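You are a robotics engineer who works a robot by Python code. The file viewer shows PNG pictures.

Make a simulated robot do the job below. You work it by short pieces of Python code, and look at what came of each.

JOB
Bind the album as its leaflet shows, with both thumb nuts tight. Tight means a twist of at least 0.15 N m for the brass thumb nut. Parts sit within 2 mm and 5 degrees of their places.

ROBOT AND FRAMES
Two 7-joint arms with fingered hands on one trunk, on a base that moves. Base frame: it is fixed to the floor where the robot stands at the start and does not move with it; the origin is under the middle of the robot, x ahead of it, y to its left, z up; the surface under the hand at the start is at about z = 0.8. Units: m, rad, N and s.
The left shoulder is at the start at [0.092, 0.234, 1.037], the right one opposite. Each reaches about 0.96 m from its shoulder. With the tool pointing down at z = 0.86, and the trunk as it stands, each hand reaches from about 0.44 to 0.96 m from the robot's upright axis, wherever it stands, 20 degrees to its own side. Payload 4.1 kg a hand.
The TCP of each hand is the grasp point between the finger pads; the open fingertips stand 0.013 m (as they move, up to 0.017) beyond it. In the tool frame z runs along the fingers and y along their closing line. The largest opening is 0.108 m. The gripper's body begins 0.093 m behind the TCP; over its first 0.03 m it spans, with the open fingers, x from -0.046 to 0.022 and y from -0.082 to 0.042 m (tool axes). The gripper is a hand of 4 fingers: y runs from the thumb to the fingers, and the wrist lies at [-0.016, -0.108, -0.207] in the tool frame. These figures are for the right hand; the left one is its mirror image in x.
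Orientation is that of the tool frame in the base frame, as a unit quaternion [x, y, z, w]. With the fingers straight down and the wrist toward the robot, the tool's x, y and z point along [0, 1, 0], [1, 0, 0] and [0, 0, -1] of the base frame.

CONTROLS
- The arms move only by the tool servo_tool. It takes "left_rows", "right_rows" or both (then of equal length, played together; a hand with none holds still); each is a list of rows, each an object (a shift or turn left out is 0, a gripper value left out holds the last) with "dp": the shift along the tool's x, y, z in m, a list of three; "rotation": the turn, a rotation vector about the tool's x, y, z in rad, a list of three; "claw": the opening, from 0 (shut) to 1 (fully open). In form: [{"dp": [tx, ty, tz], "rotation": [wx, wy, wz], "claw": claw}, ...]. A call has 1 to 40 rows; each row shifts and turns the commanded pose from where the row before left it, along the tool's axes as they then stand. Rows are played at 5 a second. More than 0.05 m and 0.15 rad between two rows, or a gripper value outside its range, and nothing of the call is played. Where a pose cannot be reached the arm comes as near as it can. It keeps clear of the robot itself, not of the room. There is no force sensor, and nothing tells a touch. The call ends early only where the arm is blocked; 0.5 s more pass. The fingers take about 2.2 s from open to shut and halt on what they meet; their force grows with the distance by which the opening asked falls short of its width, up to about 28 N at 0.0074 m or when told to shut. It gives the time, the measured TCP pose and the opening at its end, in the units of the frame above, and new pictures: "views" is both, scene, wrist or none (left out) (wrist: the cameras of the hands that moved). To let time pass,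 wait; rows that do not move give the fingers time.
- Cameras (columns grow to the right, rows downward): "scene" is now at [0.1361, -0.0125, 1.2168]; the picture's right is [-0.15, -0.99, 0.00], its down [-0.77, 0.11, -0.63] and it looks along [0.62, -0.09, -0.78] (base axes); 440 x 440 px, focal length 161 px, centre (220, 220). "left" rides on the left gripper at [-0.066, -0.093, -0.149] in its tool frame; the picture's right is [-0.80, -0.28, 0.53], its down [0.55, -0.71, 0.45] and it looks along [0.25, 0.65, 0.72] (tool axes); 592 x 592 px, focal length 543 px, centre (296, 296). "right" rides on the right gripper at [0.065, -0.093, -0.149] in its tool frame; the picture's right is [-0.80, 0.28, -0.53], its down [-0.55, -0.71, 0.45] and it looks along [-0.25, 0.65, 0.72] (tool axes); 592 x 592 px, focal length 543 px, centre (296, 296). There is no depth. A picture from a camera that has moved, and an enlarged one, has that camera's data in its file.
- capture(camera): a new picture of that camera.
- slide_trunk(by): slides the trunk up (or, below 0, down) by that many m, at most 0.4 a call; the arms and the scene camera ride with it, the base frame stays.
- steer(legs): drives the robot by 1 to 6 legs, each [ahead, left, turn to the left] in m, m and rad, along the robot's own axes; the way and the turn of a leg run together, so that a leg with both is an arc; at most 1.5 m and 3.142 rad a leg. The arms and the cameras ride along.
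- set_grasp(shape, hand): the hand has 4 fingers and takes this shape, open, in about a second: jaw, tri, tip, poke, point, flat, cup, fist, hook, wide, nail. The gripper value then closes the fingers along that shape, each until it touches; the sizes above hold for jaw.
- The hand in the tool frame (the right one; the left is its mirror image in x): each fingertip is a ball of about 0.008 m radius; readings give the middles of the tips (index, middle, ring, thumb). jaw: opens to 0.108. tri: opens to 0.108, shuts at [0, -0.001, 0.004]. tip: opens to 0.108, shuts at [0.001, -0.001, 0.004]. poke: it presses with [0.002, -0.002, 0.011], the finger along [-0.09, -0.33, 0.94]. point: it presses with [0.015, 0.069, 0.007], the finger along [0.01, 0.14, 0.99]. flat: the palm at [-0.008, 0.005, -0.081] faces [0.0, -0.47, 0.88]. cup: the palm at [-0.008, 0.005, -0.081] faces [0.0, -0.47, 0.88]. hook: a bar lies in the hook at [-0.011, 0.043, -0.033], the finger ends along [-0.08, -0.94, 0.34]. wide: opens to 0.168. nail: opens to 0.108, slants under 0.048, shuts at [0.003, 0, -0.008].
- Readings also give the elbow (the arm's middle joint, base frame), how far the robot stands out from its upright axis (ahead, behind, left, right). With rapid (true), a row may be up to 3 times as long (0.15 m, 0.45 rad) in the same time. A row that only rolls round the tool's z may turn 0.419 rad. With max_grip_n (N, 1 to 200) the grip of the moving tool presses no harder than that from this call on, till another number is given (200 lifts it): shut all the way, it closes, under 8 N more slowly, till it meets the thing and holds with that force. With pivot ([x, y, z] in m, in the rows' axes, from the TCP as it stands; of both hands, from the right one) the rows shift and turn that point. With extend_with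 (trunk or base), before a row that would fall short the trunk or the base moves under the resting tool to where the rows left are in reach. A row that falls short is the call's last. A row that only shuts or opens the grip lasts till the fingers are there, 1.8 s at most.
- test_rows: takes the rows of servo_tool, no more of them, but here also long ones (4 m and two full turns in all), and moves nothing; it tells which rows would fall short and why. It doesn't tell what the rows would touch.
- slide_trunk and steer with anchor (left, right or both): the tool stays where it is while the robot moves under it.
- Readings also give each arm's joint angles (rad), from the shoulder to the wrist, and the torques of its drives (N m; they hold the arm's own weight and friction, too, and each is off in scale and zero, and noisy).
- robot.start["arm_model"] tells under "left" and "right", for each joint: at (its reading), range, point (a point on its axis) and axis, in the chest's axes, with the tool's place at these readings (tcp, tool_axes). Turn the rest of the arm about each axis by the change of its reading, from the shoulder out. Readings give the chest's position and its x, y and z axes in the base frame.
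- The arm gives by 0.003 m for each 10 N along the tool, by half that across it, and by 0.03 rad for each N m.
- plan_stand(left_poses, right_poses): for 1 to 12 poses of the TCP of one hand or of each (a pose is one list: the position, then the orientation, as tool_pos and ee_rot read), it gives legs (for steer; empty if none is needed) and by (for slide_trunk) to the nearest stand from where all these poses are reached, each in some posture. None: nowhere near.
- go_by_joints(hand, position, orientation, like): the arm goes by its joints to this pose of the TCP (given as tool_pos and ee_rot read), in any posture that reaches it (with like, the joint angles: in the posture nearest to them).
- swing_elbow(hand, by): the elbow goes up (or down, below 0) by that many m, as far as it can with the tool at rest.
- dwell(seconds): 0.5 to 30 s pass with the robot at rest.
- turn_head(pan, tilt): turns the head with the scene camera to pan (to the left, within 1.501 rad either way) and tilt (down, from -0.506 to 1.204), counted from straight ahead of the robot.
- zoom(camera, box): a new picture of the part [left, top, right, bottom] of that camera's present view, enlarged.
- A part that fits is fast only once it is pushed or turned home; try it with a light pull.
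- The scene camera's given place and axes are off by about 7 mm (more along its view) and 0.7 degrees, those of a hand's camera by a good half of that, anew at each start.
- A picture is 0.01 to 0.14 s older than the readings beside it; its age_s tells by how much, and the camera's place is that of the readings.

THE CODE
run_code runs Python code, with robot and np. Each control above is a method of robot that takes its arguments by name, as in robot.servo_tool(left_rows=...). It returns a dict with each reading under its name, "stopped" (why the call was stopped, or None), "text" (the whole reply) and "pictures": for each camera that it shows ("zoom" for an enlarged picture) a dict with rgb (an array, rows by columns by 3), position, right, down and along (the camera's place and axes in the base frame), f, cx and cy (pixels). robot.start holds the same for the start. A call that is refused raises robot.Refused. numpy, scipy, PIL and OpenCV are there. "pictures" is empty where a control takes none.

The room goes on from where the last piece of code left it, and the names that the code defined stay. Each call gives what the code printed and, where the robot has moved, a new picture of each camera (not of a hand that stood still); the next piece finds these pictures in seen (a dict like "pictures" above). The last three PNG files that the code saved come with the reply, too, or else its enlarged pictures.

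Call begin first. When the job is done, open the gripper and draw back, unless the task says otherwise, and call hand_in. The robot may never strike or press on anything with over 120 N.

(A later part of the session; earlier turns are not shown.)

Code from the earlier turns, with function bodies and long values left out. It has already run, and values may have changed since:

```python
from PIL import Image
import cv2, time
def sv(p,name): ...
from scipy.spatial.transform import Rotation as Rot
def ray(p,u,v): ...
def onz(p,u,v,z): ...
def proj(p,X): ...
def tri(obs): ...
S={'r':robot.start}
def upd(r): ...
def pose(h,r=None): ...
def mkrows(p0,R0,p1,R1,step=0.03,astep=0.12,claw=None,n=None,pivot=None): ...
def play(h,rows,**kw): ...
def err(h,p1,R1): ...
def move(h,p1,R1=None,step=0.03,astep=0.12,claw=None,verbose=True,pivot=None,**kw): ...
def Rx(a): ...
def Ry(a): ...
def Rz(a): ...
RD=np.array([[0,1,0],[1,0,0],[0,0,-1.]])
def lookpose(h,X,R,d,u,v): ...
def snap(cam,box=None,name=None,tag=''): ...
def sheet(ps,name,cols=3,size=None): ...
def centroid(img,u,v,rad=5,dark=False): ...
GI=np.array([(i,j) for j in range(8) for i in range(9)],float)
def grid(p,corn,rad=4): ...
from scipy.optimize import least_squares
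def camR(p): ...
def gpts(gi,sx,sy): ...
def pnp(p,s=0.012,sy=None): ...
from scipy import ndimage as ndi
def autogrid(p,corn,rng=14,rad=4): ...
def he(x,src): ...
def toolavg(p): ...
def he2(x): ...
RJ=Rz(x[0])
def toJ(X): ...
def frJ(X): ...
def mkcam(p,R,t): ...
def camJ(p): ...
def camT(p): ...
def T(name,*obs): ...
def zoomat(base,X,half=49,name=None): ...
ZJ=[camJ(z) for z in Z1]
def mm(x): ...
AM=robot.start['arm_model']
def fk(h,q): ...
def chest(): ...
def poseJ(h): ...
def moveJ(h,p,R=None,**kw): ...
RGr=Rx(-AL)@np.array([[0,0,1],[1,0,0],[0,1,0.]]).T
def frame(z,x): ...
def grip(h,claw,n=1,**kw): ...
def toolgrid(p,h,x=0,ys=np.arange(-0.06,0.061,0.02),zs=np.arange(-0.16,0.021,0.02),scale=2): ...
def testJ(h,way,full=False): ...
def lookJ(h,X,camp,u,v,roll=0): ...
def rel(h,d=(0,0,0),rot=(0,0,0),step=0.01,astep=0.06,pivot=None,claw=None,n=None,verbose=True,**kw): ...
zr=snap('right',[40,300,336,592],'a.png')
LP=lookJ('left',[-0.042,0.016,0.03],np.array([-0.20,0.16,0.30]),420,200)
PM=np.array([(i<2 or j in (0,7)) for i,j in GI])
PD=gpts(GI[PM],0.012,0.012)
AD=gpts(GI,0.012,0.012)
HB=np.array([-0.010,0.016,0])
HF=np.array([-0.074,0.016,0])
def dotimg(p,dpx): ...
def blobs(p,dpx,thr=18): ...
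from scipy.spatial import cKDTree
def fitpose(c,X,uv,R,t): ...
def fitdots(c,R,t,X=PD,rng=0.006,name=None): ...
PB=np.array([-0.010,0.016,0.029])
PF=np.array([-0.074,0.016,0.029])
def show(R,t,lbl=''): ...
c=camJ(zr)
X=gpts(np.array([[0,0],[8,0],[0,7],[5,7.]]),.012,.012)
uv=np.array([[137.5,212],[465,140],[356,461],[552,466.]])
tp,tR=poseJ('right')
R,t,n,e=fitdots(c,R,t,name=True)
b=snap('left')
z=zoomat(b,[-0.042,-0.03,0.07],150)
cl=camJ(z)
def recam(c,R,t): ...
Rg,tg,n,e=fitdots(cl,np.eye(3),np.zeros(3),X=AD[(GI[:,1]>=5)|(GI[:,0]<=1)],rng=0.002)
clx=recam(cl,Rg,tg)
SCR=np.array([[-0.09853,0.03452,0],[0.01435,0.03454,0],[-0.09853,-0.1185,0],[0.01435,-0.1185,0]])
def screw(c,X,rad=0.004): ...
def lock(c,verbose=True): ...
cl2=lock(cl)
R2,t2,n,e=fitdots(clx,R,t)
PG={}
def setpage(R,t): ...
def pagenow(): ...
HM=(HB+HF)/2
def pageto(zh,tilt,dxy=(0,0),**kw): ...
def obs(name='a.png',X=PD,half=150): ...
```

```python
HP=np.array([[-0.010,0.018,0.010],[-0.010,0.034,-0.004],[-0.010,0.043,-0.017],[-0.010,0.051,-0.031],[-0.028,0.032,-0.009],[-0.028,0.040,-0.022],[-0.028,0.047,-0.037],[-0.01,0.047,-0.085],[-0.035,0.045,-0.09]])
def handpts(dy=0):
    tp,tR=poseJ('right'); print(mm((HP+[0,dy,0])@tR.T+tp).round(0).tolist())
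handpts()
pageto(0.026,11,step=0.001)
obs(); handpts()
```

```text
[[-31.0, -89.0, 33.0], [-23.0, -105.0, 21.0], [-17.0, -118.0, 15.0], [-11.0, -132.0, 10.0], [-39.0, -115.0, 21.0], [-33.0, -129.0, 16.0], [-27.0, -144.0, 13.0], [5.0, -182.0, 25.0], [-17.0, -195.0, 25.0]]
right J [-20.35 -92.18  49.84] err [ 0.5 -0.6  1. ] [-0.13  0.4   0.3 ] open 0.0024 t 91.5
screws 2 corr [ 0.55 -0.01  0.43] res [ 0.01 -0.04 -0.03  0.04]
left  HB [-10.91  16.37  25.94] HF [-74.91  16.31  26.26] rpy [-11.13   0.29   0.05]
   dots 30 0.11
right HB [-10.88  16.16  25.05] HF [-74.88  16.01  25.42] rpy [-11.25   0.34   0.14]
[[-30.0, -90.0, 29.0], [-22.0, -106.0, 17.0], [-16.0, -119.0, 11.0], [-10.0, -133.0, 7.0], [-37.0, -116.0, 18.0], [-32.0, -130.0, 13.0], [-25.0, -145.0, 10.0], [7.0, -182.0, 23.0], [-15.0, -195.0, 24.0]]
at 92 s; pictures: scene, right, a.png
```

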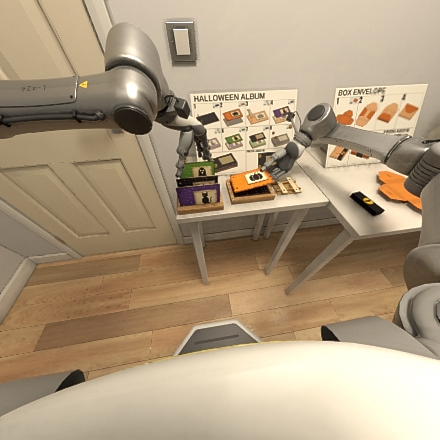

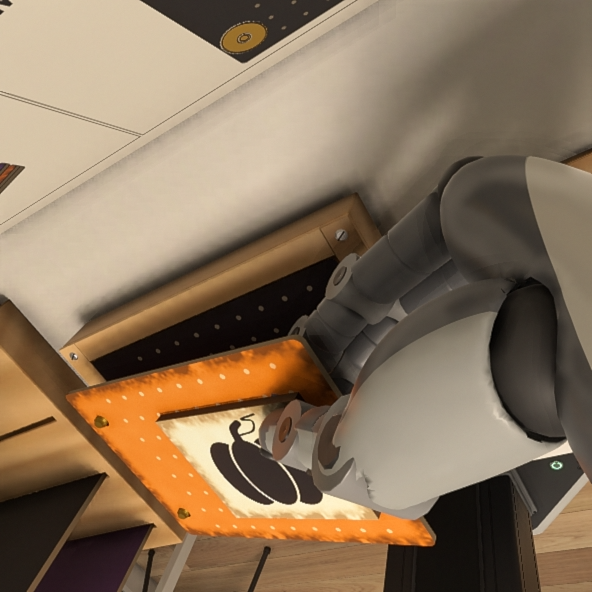

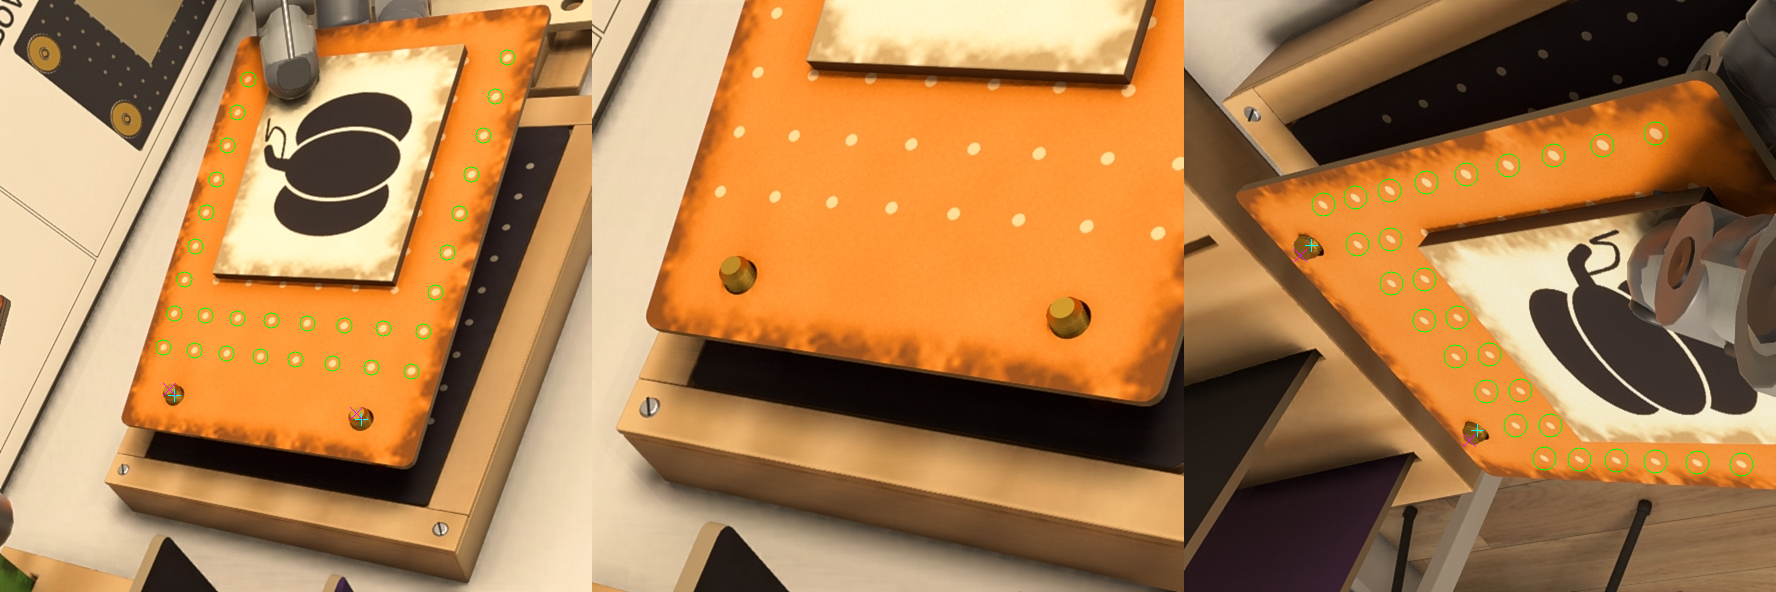

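```python
pageto(0.012,15.5,step=0.001,astep=0.01)
obs(); handpts()
```

```text
right J [-20.33 -90.95  45.24] err [-0.7 -0.9  1.2] [ 0.   -0.32 -0.3 ] open 0.0024 t 93.6
screws 2 corr [ 0.54 -0.01  0.45] res [ 0.01 -0.04 -0.03  0.04]
left  HB [-10.29  16.12  12.18] HF [-74.29  15.96  12.25] rpy [-15.4    0.06   0.15]
   dots 30 0.09
right HB [-10.87  15.71  12.13] HF [-74.87  15.54  12.25] rpy [-15.54   0.11   0.15]
[[-29.0, -90.0, 24.0], [-22.0, -107.0, 13.0], [-16.0, -121.0, 9.0], [-10.0, -135.0, 6.0], [-37.0, -117.0, 15.0], [-32.0, -131.0, 12.0], [-25.0, -146.0, 10.0], [7.0, -183.0, 26.0], [-15.0, -196.0, 27.0]]
at 94 s; pictures: scene, right, a.png
```

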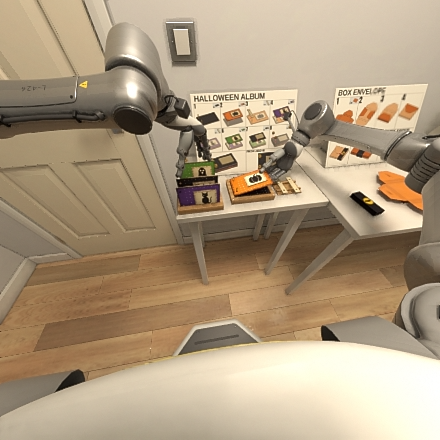

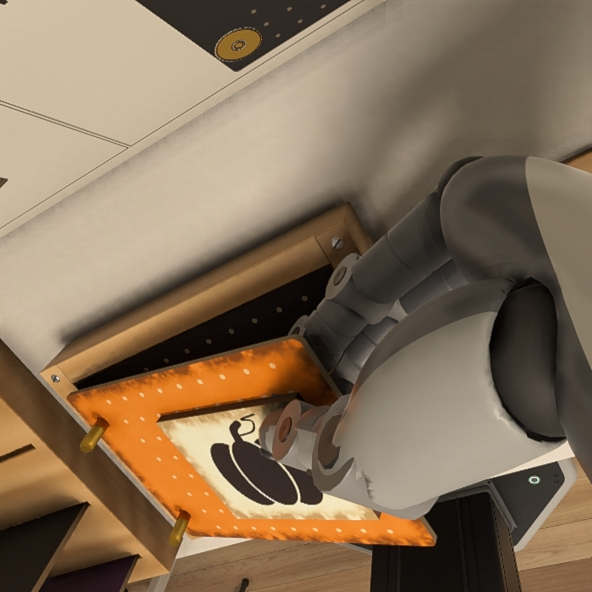

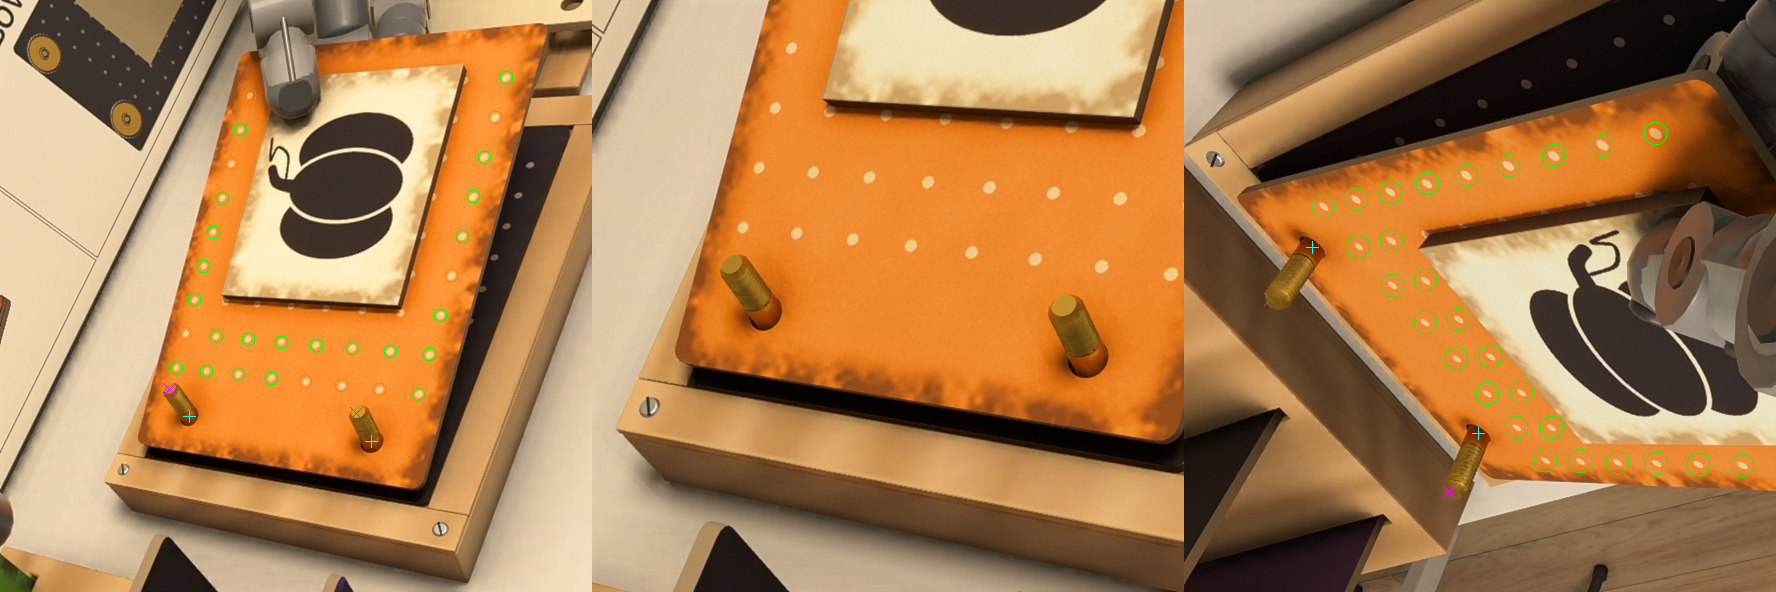

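```python
def tips(h):
    tp,tR=poseJ(h); return np.array(S['r'][h+'_fingertips'])@tR.T+tp
rel('right',[0,0,0.003],claw=0.16,n=4)
grip('right',0.16); print(mm(tips('right'))); handpts(0.008)
b=snap('left'); z1=zoomat(b,[-0.042,-0.04,0.03],170)
t0=tips('right')[0]
rel('right',[0,-0.006,-0.008],[-18,0,0],pivot=t0,step=0.002,astep=0.04)
print(mm(tips('right'))); handpts(0.008)
b=snap('left'); z2=zoomat(b,[-0.042,-0.04,0.03],170)
b=snap('scene'); z3=zoomat(b,[-0.042,-0.07,0.03],37)
sheet([z1,z2,z3],'a.png')
```

```text
right J [-19.54 -89.5   46.84] err [ 0.8  1.4 -1.4] [0. 0. 0.] open 0.0188 t 95.6
right opening 0.0189 [[0.0079, 0.0173, 0.0045], [-0.0097, 0.016, 0.0041], [-0.0274, 0.0162, 0.0001], [-0.0005, -0.018, 0.0026]]
[[ -10.35  -86.91   29.76]
 [ -26.78  -93.36   29.56]
 [ -41.85 -103.46   29.04]
 [ -24.25  -82.66   63.06]]
[[-27.0, -91.0, 18.0], [-19.0, -107.0, 7.0], [-14.0, -121.0, 3.0], [-8.0, -136.0, -0.0], [-35.0, -118.0, 9.0], [-29.0, -132.0, 6.0], [-23.0, -147.0, 4.0], [9.0, -183.0, 20.0], [-13.0, -196.0, 21.0]]
right J [-19.54 -89.5   37.34] err [-0.   0.5 -1.4] [0.03 0.12 0.12] open 0.018 t 98.1
[[  -9.64  -92.12   20.55]
 [ -26.82  -98.61   22.14]
 [ -41.87 -108.41   24.79]
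 [ -24.27  -78.09   50.69]]
[[-27.0, -100.0, 11.0], [-20.0, -119.0, 5.0], [-14.0, -133.0, 5.0], [-7.0, -148.0, 7.0], [-35.0, -128.0, 10.0], [-29.0, -142.0, 11.0], [-23.0, -157.0, 14.0], [9.0, -187.0, 41.0], [-13.0, -199.0, 46.0]]
at 98 s; pictures: scene, right, a.png
```

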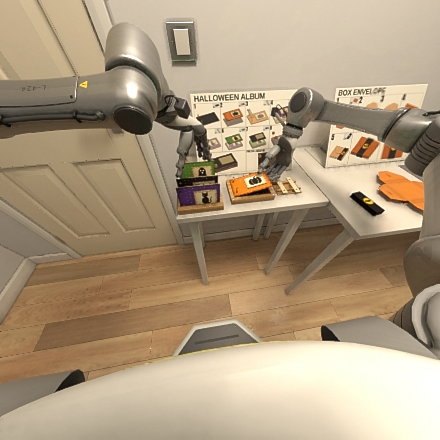

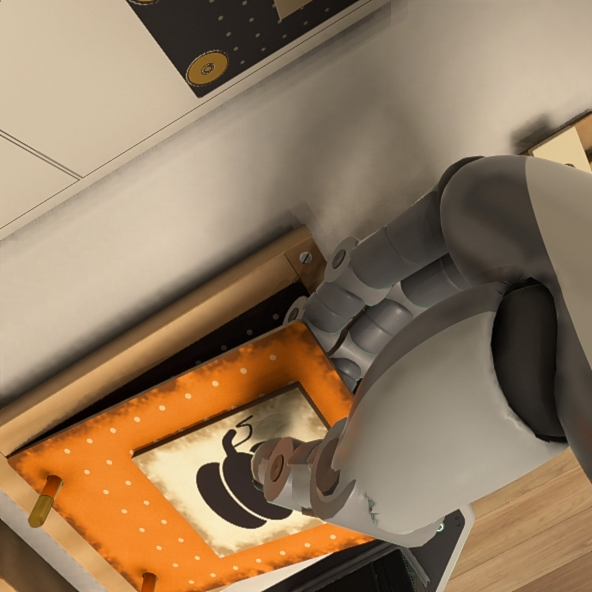

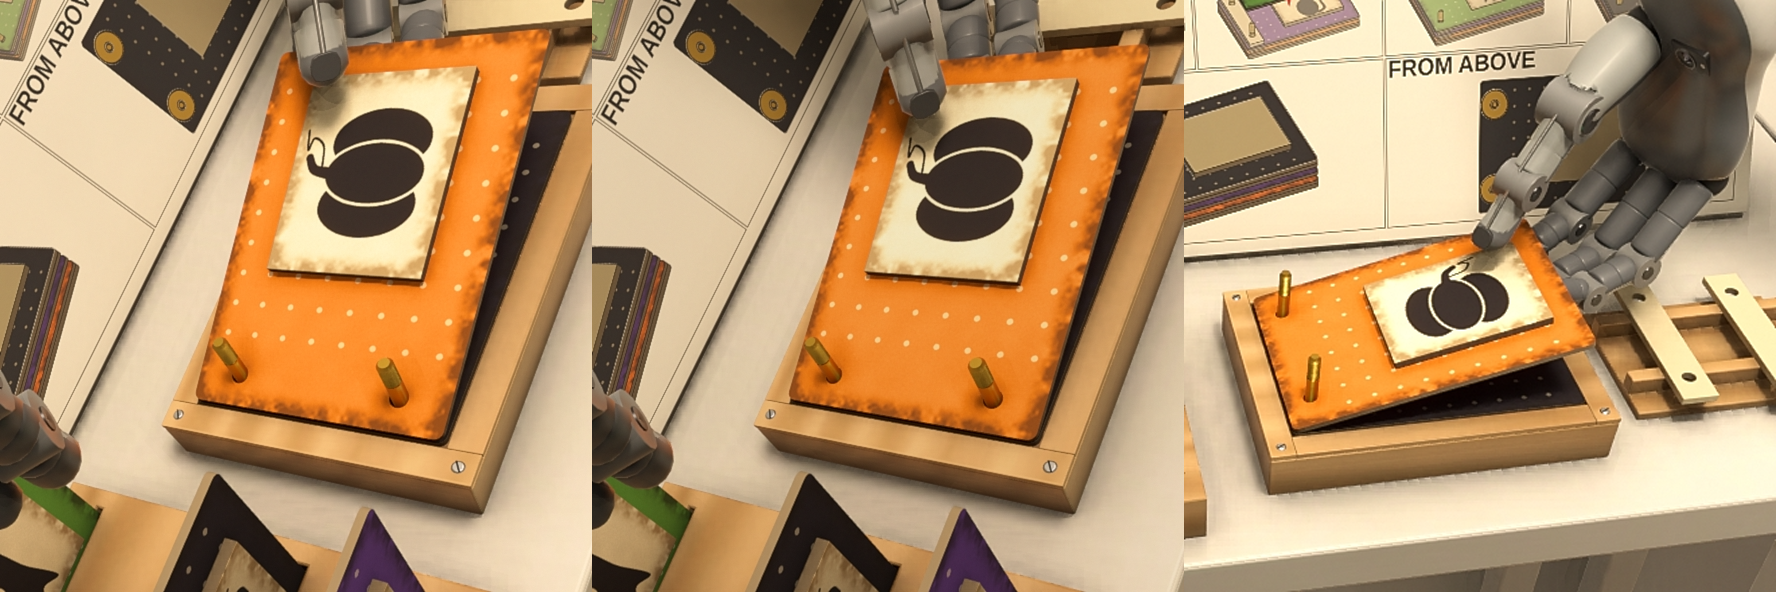

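```python
t0=tips('right')[0]
rel('right',[0,-0.016,-0.0065],[-8,0,0],pivot=t0,step=0.002,astep=0.04)
print(mm(tips('right'))); handpts(0.008)
b=snap('scene'); z1=zoomat(b,[-0.042,-0.07,0.03],37)
rel('right',[0,-0.018,0.0],step=0.0015)
print(mm(tips('right'))); handpts(0.008)
b=snap('scene'); z3=zoomat(b,[-0.042,-0.07,0.03],37)
b=snap('left'); z2=zoomat(b,[-0.042,-0.04,0.01],170)
sheet([z1,z2,z3],'a.png')
```

```text
right J [ -20.58 -105.26   30.24] err [-1.  -2.1 -0.1] [ 0.09  0.01 -0.04] open 0.0175 t 100.2
[[ -10.69 -110.17   13.97]
 [ -27.87 -116.37   16.44]
 [ -42.92 -125.69   20.41]
 [ -25.3   -92.11   41.9 ]]
[[-28.0, -119.0, 5.0], [-21.0, -139.0, 3.0], [-15.0, -153.0, 5.0], [-9.0, -168.0, 8.0], [-36.0, -147.0, 9.0], [-30.0, -161.0, 12.0], [-24.0, -176.0, 16.0], [8.0, -201.0, 47.0], [-14.0, -213.0, 54.0]]
right J [ -20.53 -120.78   32.34] err [0.1 2.5 2.1] [ 0.   -0.1  -0.04] open 0.0175 t 103.3
[[ -10.38 -124.8    16.58]
 [ -27.8  -131.88   18.52]
 [ -42.87 -141.2    22.47]
 [ -25.26 -107.63   43.99]]
[[-28.0, -134.0, 7.0], [-20.0, -154.0, 5.0], [-15.0, -169.0, 7.0], [-9.0, -183.0, 10.0], [-36.0, -163.0, 11.0], [-30.0, -177.0, 14.0], [-24.0, -191.0, 18.0], [8.0, -217.0, 49.0], [-14.0, -228.0, 56.0]]
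at 103 s; pictures: scene, right, a.png
```

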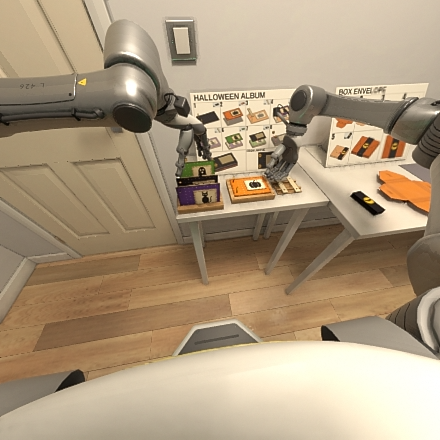

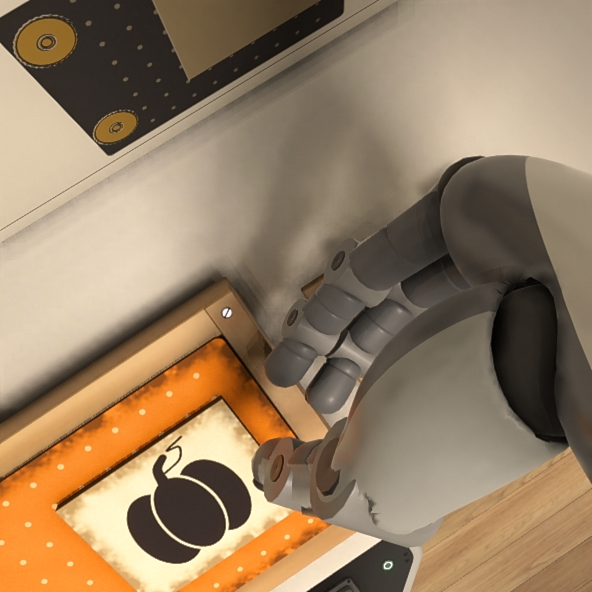

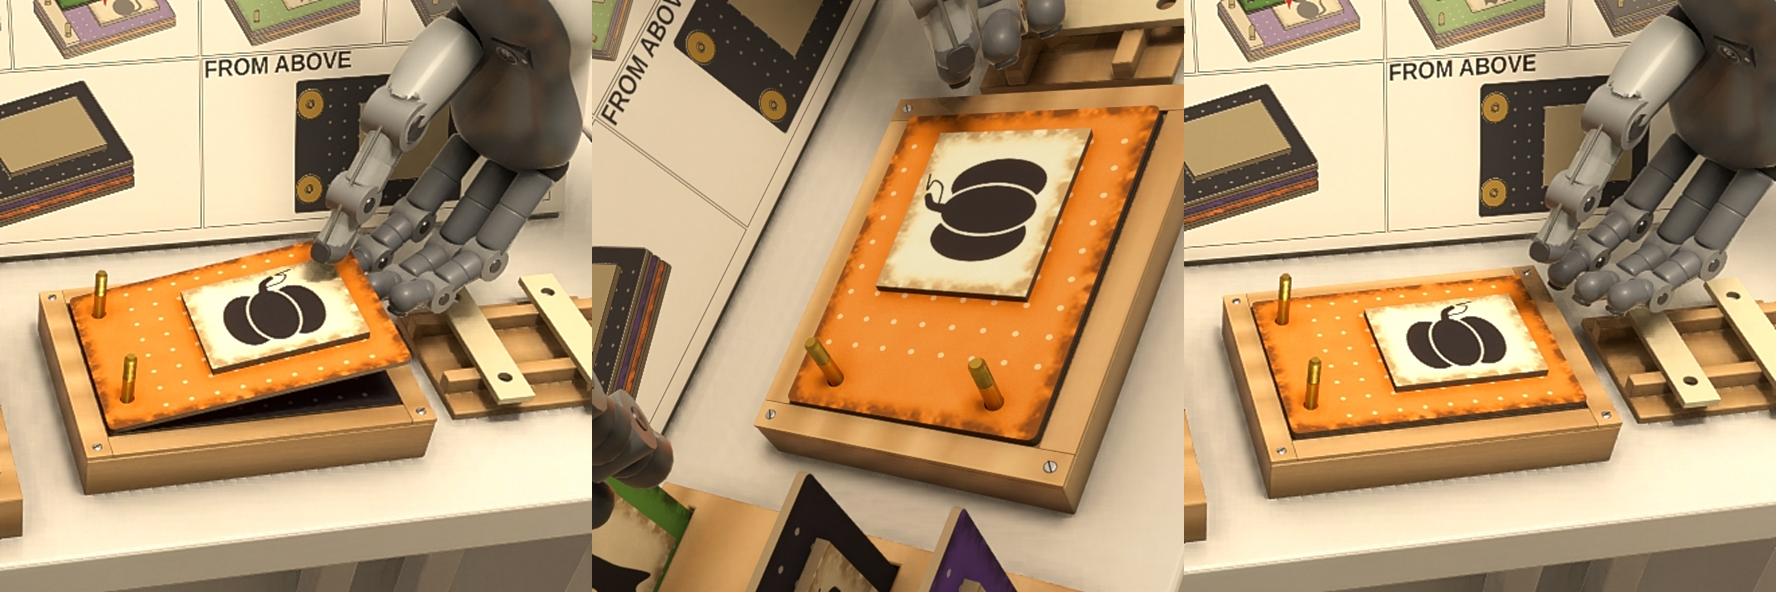

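```python
rel('right',[0,-0.01,0.08],step=0.015)
b=snap('left'); z=zoomat(b,[-0.042,-0.04,0.0],150); c=lock(camJ(z))
R2,t2,n,e=fitdots(c,np.eye(3),np.array([0,0,0.0025]),name=True,rng=0.003); show(R2,t2,'orange'); print(n,e,mm(R2@[-0.042,-0.042,0]+t2))
RS=Rz(90)@RD; print(RS)
way=[([-0.06,-0.19,0.10],RS),([-0.042,-0.172,0.0],RS),([-0.042,0.016,0.05],RS)]
if testJ('right',way):
    moveJ('right',*way[0])
r=upd(robot.set_grasp(shape='tri',hand='right')); print(r['right_fingertips'])
grip('right',0.28)
print(S['r']['right_joint angles'])
```

```text
right J [ -19.25 -131.25  109.74] err [ 1.3 -0.5 -2.6] [-0.01  0.21  0.09] open 0.0175 t 105.0
screws 3 corr [0.27 0.37 0.57] res [ 0.01  0.02  0.04  0.04 -0.08 -0.06]
orange HB [-9.5  16.26  3.01] HF [-73.5   15.9    3.01] rpy [0.09 0.   0.32]
30 0.15334059161705163 [-41.18 -41.92   2.92]
[[-1.  0.  0.]
 [ 0.  1.  0.]
 [ 0.  0. -1.]]
[6, 7, 8] right hand would fall short: row 4, 5, 6, 7, 8 (row 4: joint 7 at its end (1 is at the shoulder); short by 0.009 m and 0.384 rad; another posture of the arm reaches the last pose; with extend_with the robot looks for a place from which the rows are in reach)
[[0.0095, 0.0607, 0.004], [-0.0096, 0.0606, 0.0057], [-0.027, -0.0075, -0.0566], [-0.0072, -0.0597, 0.0018]]
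right opening 0.0293 [[0.0098, 0.0194, 0.0036], [-0.009, 0.019, 0.002], [-0.0269, -0.0067, -0.0611], [-0.0001, -0.0178, 0.0013]]
[1.581, 1.175, -1.433, 1.169, -1.148, 1.707, -1.618]
at 108 s; pictures: scene, right, 191_zoom.png
```

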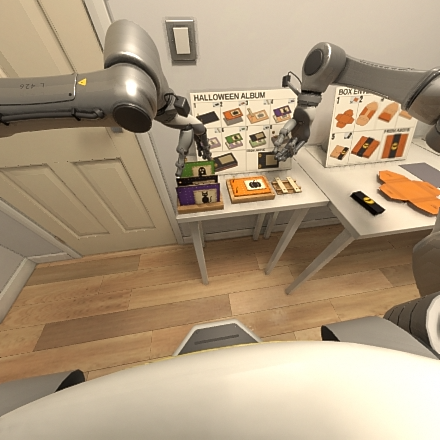

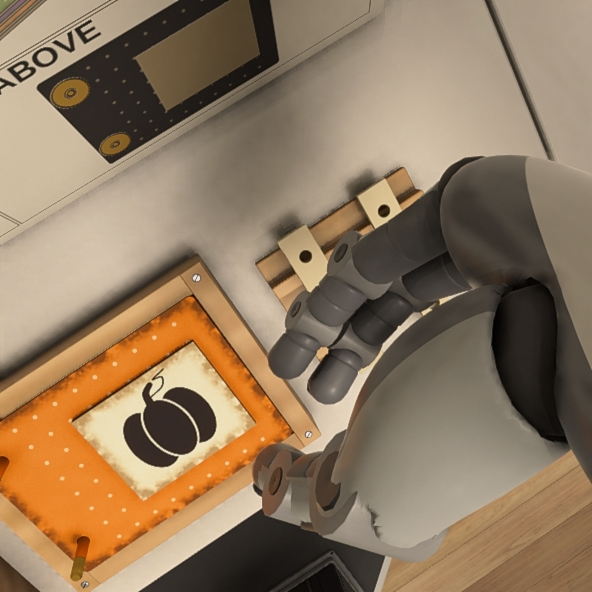

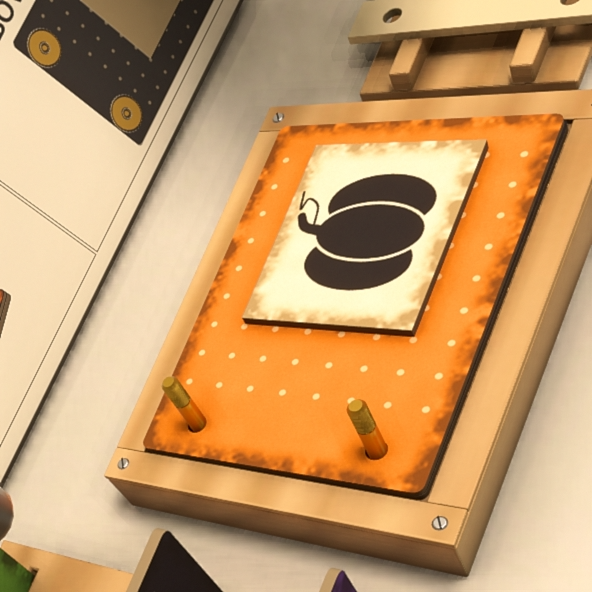

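```python
def ik(h,pJ,RJ_,q0,wq=0.02,cen=0.0):
    c,A=chest(); pt=A@(frJ(np.array(pJ,float))-c); Rt=A@RJ@RJ_
    rg=np.array(AM[h]['range']); mid=rg.mean(1); q0=np.clip(np.array(q0,float),rg[:,0]+1e-3,rg[:,1]-1e-3)
    def f(q):
        p,R,_=fk(h,q); return np.r_[(p-pt)*10,Rot.from_matrix(R@Rt.T).as_rotvec()*3,wq*(q-q0),cen*((q-mid)/(rg[:,1]-mid))**3]
    s=least_squares(f,q0,bounds=(rg[:,0],rg[:,1]),max_nfev=60)
    q=s.x; pts=fk(h,q)[2]
    return q,np.abs(s.fun[:6]).max(),np.minimum(q-rg[:,0],rg[:,1]-q).min(),toJ(c+A.T@pts[3])
def iks(h,pJ,RJ_,n=25):
    rg=np.array(AM[h]['range']); rs=np.random.RandomState(0); out=[]
    for i in range(n):
        q,e,m,el=ik(h,pJ,RJ_,rs.uniform(rg[:,0],rg[:,1]),wq=0,cen=0.05)
        if e<0.01 and not any(np.abs(q-o[0]).max()<0.3 for o in out): out.append((q,m,el))
    for q,m,el in sorted(out,key=lambda o:-o[1]): print(h,q.round(2),'margin',round(m,2),'elbow',el.round(2))
    return out
RS2=Rz(-90)@RD
t0=time.time()
for h,R in (('right',RS),('right',RS2),('left',RS2)):
    for p in ([-0.042,-0.22,0.0],[-0.042,0.016,0.02]):
        print(h,R[0,0],p); iks(h,p,R,14)
print(time.time()-t0)
# stand
for n_,(u,v) in dict(a=(404,42),b=(424,42),c=(524,29),d=(548,29),e=(390,74),f=(411,74),g=(511,66),h=(536,66)).items(): print(n_,mm(onz(c,u,v,-0.011)))
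print(mm(onz(ZJ[2],1336-1184,503,-0.011)),mm(onz(ZJ[2],1405-1184,500,-0.011)))
```

```text
right -1.0 [-0.042, -0.22, 0.0]
right [ 1.26  1.33 -1.42  1.24 -0.72  1.31  1.55] margin 0.7 elbow [-0.35 -0.4   0.23]
right [ 1.02  1.28 -0.8   1.57  2.11 -1.42 -1.09] margin 0.59 elbow [-0.36 -0.4   0.19]
right [1.93 0.28 2.37 1.59 1.37 1.74 0.24] margin 0.2 elbow [-0.2  -0.06  0.33]
right [ 1.85  0.24  2.29  1.17 -1.58 -1.85 -2.5 ] margin 0.16 elbow [-0.19 -0.05  0.3 ]
right -1.0 [-0.042, 0.016, 0.02]
right [ 1.47  1.06 -1.5   1.48 -0.84  1.01  2.03] margin 0.97 elbow [-0.27 -0.32  0.25]
right [ 1.22  1.01 -0.94  1.83  1.89 -1.2  -0.56] margin 0.68 elbow [-0.27 -0.33  0.19]
right [ 2.11 -0.19  2.42  1.42 -1.43 -1.74 -2.26] margin 0.14 elbow [-0.25  0.13  0.33]
right [ 2.18 -0.16  2.55  1.84  1.6   1.67  0.48] margin 0.01 elbow [-0.26  0.12  0.35]
right [ 2.24  0.69 -2.56  1.54 -2.76 -0.8  -1.76] margin 0.0 elbow [-0.27 -0.14  0.46]
right 1.0 [-0.042, -0.22, 0.0]
right [ 1.81  1.12 -1.94  1.56 -1.67  1.6  -0.86] margin 0.4 elbow [-0.29 -0.31  0.35]
right [ 1.   -0.27  0.78  1.96  1.74  1.82 -2.74] margin 0.13 elbow [-0.27  0.05 -0.01]
right [ 1.05 -0.27  0.77  1.55 -1.35 -1.77  0.78] margin 0.13 elbow [-0.26  0.06  0.01]
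right [ 2.22 -0.09  2.52  1.89  0.72  0.57 -2.32] margin 0.05 elbow [-0.26  0.11  0.37]
right 1.0 [-0.042, 0.016, 0.02]
right [ 1.99  0.62 -2.02  1.41 -1.32  1.63 -0.61] margin 0.37 elbow [-0.22 -0.12  0.38]
left 1.0 [-0.042, -0.22, 0.0]
left 1.0 [-0.042, 0.016, 0.02]
left [ 1.45  0.47 -1.11  1.6   1.63 -1.08 -0.19] margin 0.87 elbow [-0.18  0.43  0.19]
left [ 1.74  0.51 -1.73  1.24 -0.71  0.76  2.28] margin 0.72 elbow [-0.18  0.41  0.29]
left [ 2.28  0.19 -2.41  1.25 -2.6  -0.7  -1.43] margin 0.16 elbow [-0.26  0.25  0.42]
15.865182876586914
a [ -17.24 -162.26  -11.  ]
b [ -25.23 -161.39  -11.  ]
c [ -60.54 -163.37  -11.  ]
d [ -68.89 -162.38  -11.  ]
e [ -17.11 -147.02  -11.  ]
f [ -25.44 -146.31  -11.  ]
g [ -61.2  -146.79  -11.  ]
h [ -69.81 -146.    -11.  ]
[ -60.67 -147.39  -11.  ] [ -68.33 -147.43  -11.  ]
at 108 s; pictures: none, as the robot has not moved
```

```python
moveJ('left',[-0.12,0.36,0.24],LP[1])
pf=np.array([-0.05,-0.08,0.24])
if testJ('right',[(pf,RGr)]):
    moveJ('right',pf,RGr)
q=np.array(S['r']['right_joint angles']); print(q)
qf=q.copy(); qf[4]+=np.pi; qf[5]*=-1; qf[6]+=np.pi; print(qf)
q2,e,m,el=ik('right',pf,RGr,qf); print(q2,e,m,el)
c_,A_=chest()
print([toJ(c_+A_.T@fk('right',q+(q2-q)*s)[0]).round(3).tolist() for s in np.linspace(0,1,7)])
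```

```text
left at [0.3459 0.2002 1.0642] err mm [-0.9  1.5 -0.8] deg [-0.31 -0.15 -0.05] open 0.1079 t 110.2
[4] every row is in reach
right at [ 0.5271 -0.2106  1.0637] err mm [ 0.7 -1.5 -1.3] deg [-0.33 -0.35 -0.28] open 0.0286 t 113.3
[ 0.829  1.527 -0.716  1.815 -0.634  0.513 -2.707]
[ 0.829   1.527  -0.716   1.815   2.5076 -0.513   0.4346]
[ 1.1144  1.6454 -0.8642  2.0945  2.2286 -0.3775  0.9517] 0.00043269369173801203 0.41878030627492846 [-0.462  -0.4387  0.2879]
[[-0.054, -0.08, 0.24], [-0.027, -0.098, 0.355], [0.022, -0.155, 0.397], [0.057, -0.194, 0.361], [0.052, -0.183, 0.293], [0.008, -0.135, 0.247], [-0.05, -0.08, 0.24]]
at 113 s; pictures: scene, right, left
```

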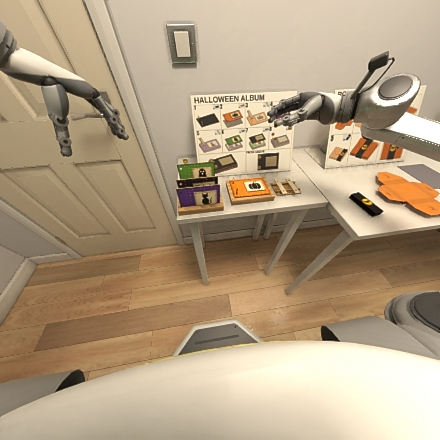

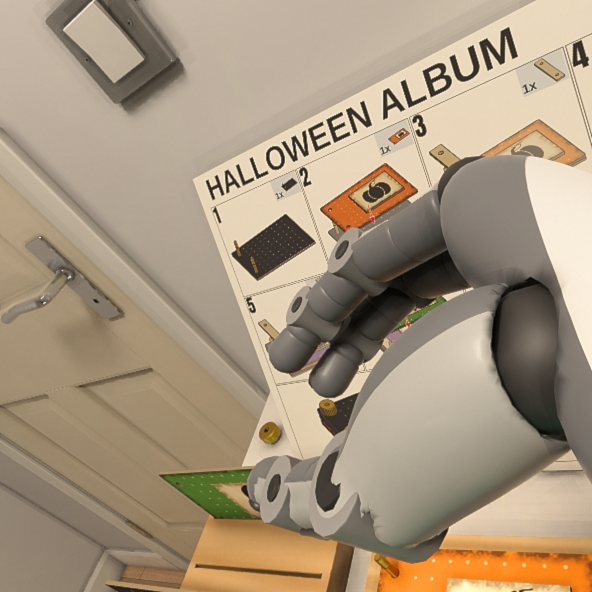

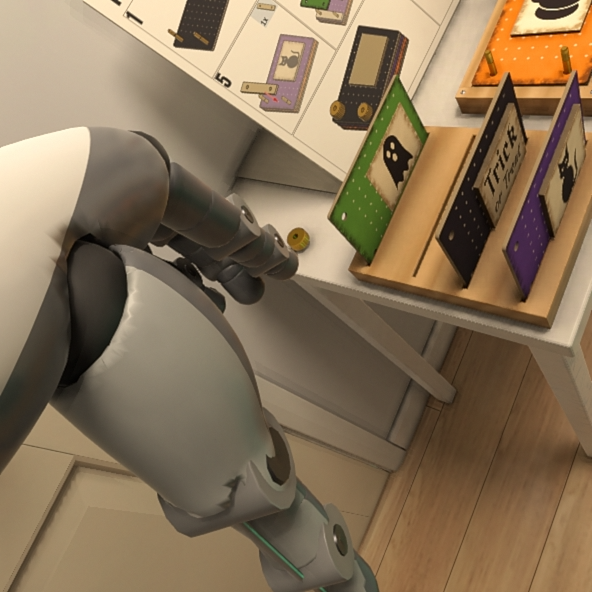

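```python
def byj(h,p,R,like):
    r=upd(robot.go_by_joints(hand=h,position=[float(x) for x in frJ(np.array(p,float))],orientation=[float(x) for x in Rot.from_matrix(RJ@R).as_quat()],like=[float(x) for x in like]))
    print(mm(poseJ(h)[0]),r[h+'_joint angles']); return r
p2=np.array([-0.08,-0.12,0.27])
q2,e,m,el=ik('right',p2,RGr,qf); print(q2,e,m)
byj('right',p2,RGr,q2)
way=[([-0.0425,-0.172,0.12],RS),([-0.0425,-0.172,0.04],RS),([-0.042,-0.172,-0.005],RS),([-0.042,-0.172,0.06],RS),([-0.042,0.016,0.06],RS),([-0.042,0.016,0.01],RS)]
if testJ('right',way):
    moveJ('right',*way[0]); moveJ('right',*way[1],step=0.015)
    print(S['r']['right_joint angles'])
```

```text
[ 0.9846  1.762  -0.6699  2.0512  2.4941 -0.4946  0.761 ] 0.00013517054715711082 0.3682052054016287
[ -80.83 -119.29  270.74] [0.942, 1.765, -0.611, 2.061, 2.478, -0.499, 0.787]
[4, 5, 6, 7, 8, 9] every row is in reach
right at [ 0.5575 -0.2961  0.9438] err mm [ 0.4  0.  -1.2] deg [0.11 0.01 0.21] open 0.0286 t 122.1
right at [ 0.5588 -0.2967  0.865 ] err mm [ 1.7 -0.6  0. ] deg [ 0.13 -0.1   0.19] open 0.0286 t 123.6
[0.963, 1.189, -0.576, 1.669, 2.002, -1.515, -0.897]
at 124 s; pictures: scene, right
```

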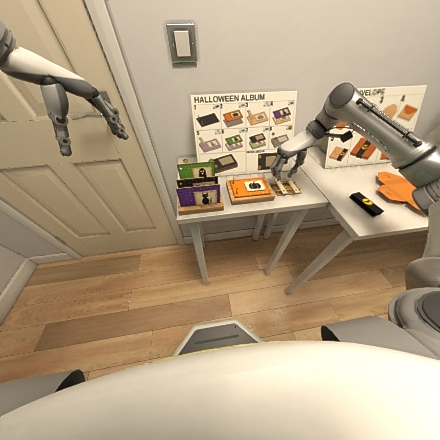

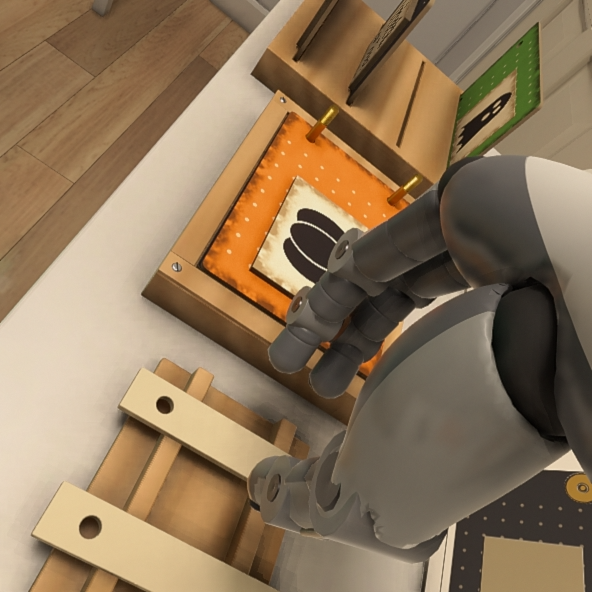

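```python
LF=lookJ('left',[-0.042,-0.04,0.0],np.array([-0.31,0.016,0.33]),420,230); print(LF)
if testJ('left',[([-0.2,0.2,0.22],LF[1]),LF],True):
    moveJ('left',[-0.2,0.2,0.22],LF[1]); moveJ('left',*LF)
br=snap('right'); cr=lock(camJ(br))
for n_,(u,v) in dict(h1=(165,405),h2=(90.5,527),c1=(142,368),c2=(118,405),c3=(66,482),c4=(32,533)).items(): print(n_,mm(onz(cr,u,v,-0.007)))
b=snap('left'); z=zoomat(b,[-0.042,-0.19,0.01],70,'a.png')
print(mm(tips('right')))
```

```text
(array([-0.2044,  0.0578,  0.1786]), array([[ 0.202 ,  0.9793, -0.0153],
       [ 0.9794, -0.202 ,  0.0032],
       [ 0.    , -0.0156, -0.9999]]))
[1, 2] every row is in reach
left fingertips at the last pose, as now bent (base frame): [[0.401, -0.12, 0.997], [0.401, -0.101, 0.997], [0.4, -0.083, 1.001], [0.278, -0.11, 1.002]]
left at [0.3099 0.0242 1.0464] err mm [-0.2  0.6  1.4] deg [ 0.42  0.33 -0.08] open 0.1079 t 125.6
left at [ 0.3415 -0.1169  1.0044] err mm [-0.5 -1.9  0.9] deg [-0.05 -0.17 -0.  ] open 0.1079 t 127.3
screws 1 corr [0.44 0.08 0.09] res [0.01 0.  ]
h1 [ -73.91 -171.16   -7.  ]
h2 [ -76.82 -220.42   -7.  ]
c1 [ -88.67 -162.8    -7.  ]
c2 [ -89.31 -180.43   -7.  ]
c3 [ -91.   -211.79   -7.  ]
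c4 [ -91.83 -229.13   -7.  ]
[[ -49.48 -150.     36.33]
 [ -31.88 -149.94   36.01]
 [ -14.14 -180.98  100.24]
 [ -39.93 -196.67   37.1 ]]
at 127 s; pictures: scene, left, a.png
```

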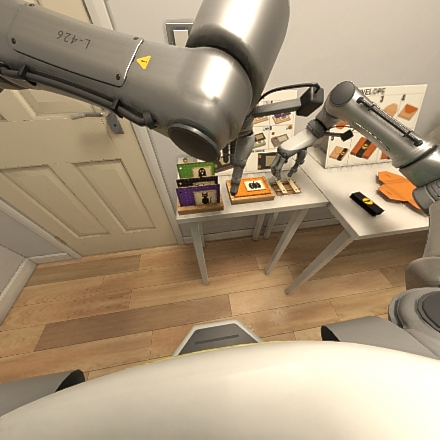

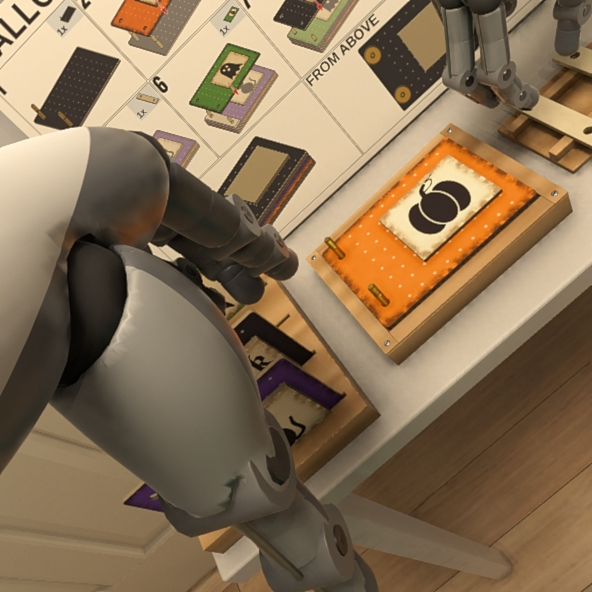

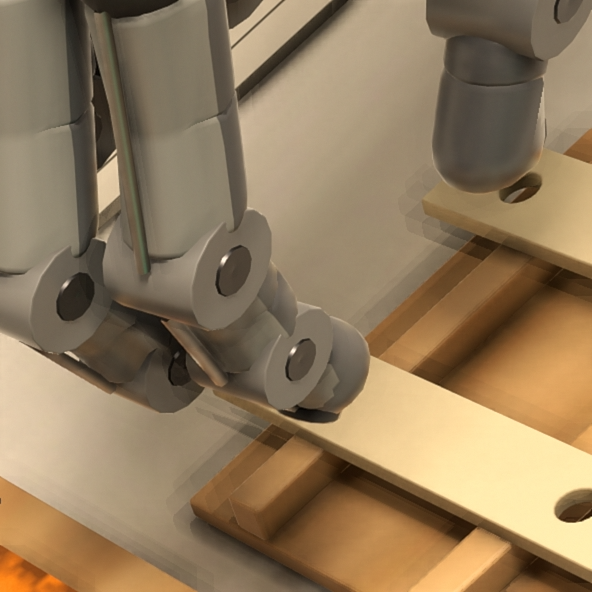

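```python
def est(h):
    "best estimate of the tool pose in the jig frame (both readings)"
    p=snap(h); tp,tR=toolavg(p); return toJ(tp),RJ.T@tR,p
def tipsE(h):
    tp,tR,p=est(h); return np.array(S['r'][h+'_fingertips'])@tR.T+tp
def goE(h,p,R,**kw):
    tp,tR,_=est(h)
    return rel(h,np.array(p)-tp,np.degrees(Rot.from_matrix(R@tR.T).as_rotvec()),**kw)
grip('right',0.22)
goE('right',[-0.0425,-0.172,0.008],RS,step=0.006)
print(mm(tipsE('right')))
b=snap('left'); z1=zoomat(b,[-0.042,-0.17,0.0],60)
b=snap('right'); z2=zoomat(b,[-0.05,-0.165,0.0],110)
b=snap('scene'); z3=zoomat(b,[-0.042,-0.16,0.0],37)
sheet([z1,z2,z3],'a.png')
```

```text
right opening 0.0255 [[0.0091, 0.0188, 0.0037], [-0.0091, 0.0201, 0.0026], [-0.0269, -0.0083, -0.0608], [0.0001, -0.0161, 0.0017]]
right J [ -42.75 -170.26    7.54] err [-0.4  1.5 -0.7] [ 0.16  0.   -0.34] open 0.0247 t 130.0
[[ -52.56 -150.51    4.47]
 [ -34.36 -150.74    4.2 ]
 [ -17.16 -177.4    67.57]
 [ -42.15 -190.48    4.8 ]]
at 130 s; pictures: scene, right, a.png
```

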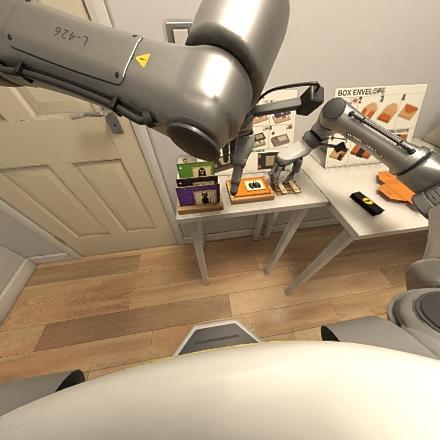

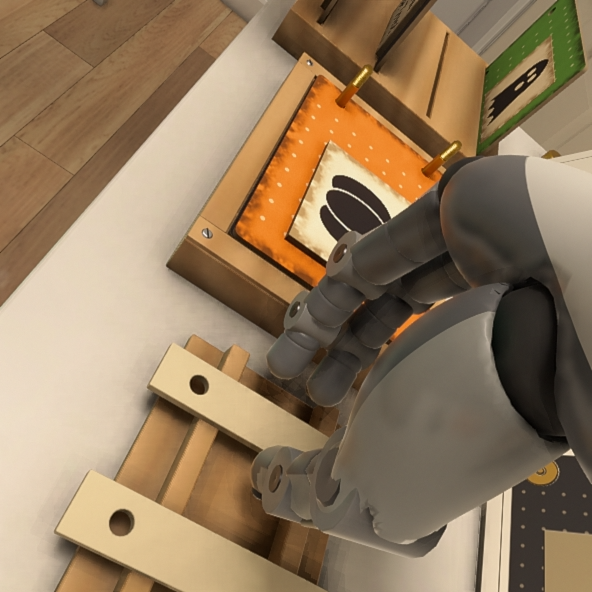

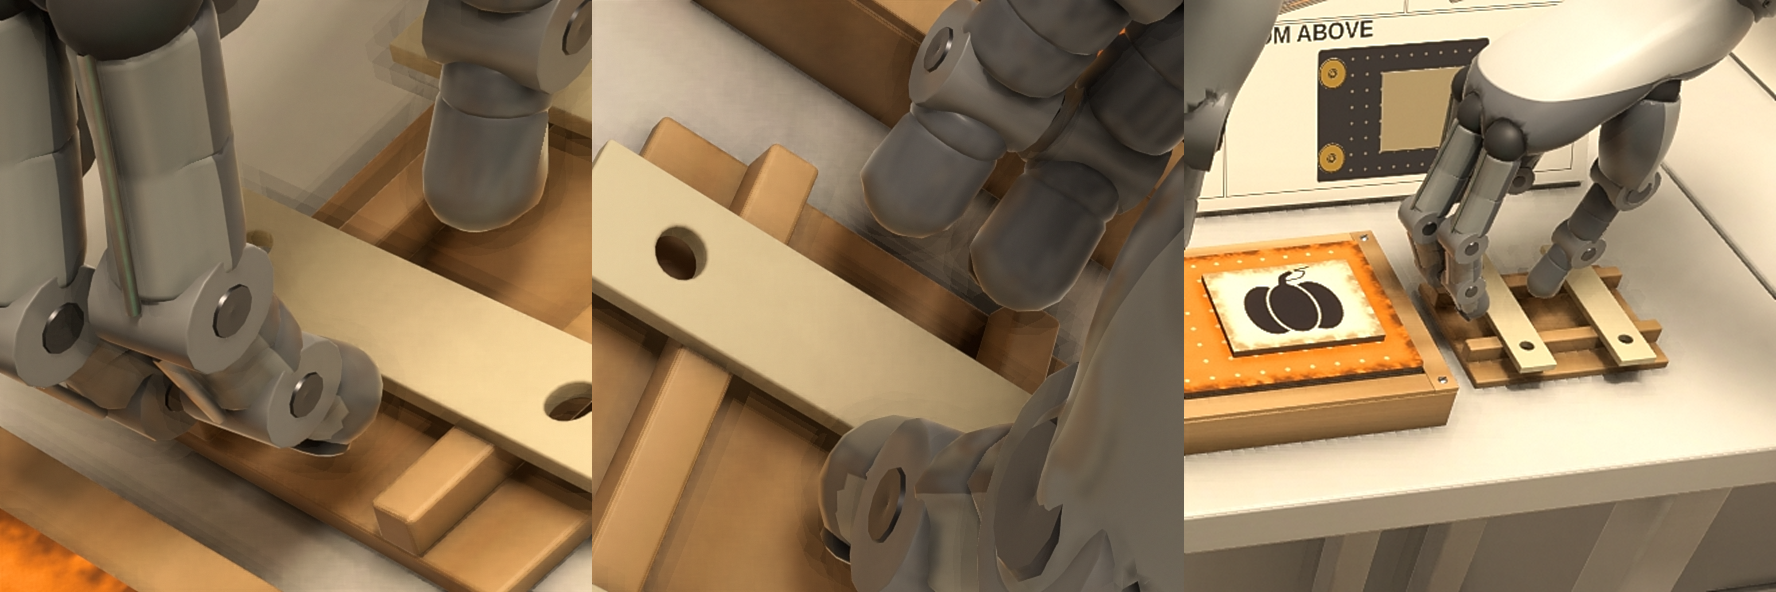

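```python
rel('right',[0.0007,-0.0013,-0.0135],step=0.002)
print(mm(tipsE('right')))
def three(X,name='a.png',hl=60,hr=110):
    b=snap('left'); z1=zoomat(b,X,hl)
    b=snap('right'); z2=zoomat(b,X,hr)
    b=snap('scene'); z3=zoomat(b,X,37)
    sheet([z1,z2,z3],name); return z1,z2,z3
three([-0.05,-0.168,-0.005],'a.png')
grip('right',0.0,max_grip_n=8)
print(mm(tipsE('right')))
three([-0.05,-0.168,-0.005],'b.png');
```

```text
right J [ -43.37 -171.85   -5.26] err [-1.3 -0.3  0.7] [0. 0. 0.] open 0.0247 t 131.8
[[ -51.84 -152.09   -8.68]
 [ -33.64 -152.32   -8.95]
 [ -16.44 -178.99   54.42]
 [ -41.43 -192.07   -8.35]]
right opening 0.0151 [[0.0086, 0.0164, 0.0035], [-0.0088, 0.0143, 0.0041], [-0.0267, -0.0066, -0.0632], [-0.0003, -0.016, 0.0033]]
[[ -51.41 -155.11   -9.09]
 [ -34.02 -157.33   -9.66]
 [ -16.39 -178.49   57.62]
 [ -42.74 -187.57   -8.94]]
at 133 s; pictures: scene, right, a.png, b.png
```

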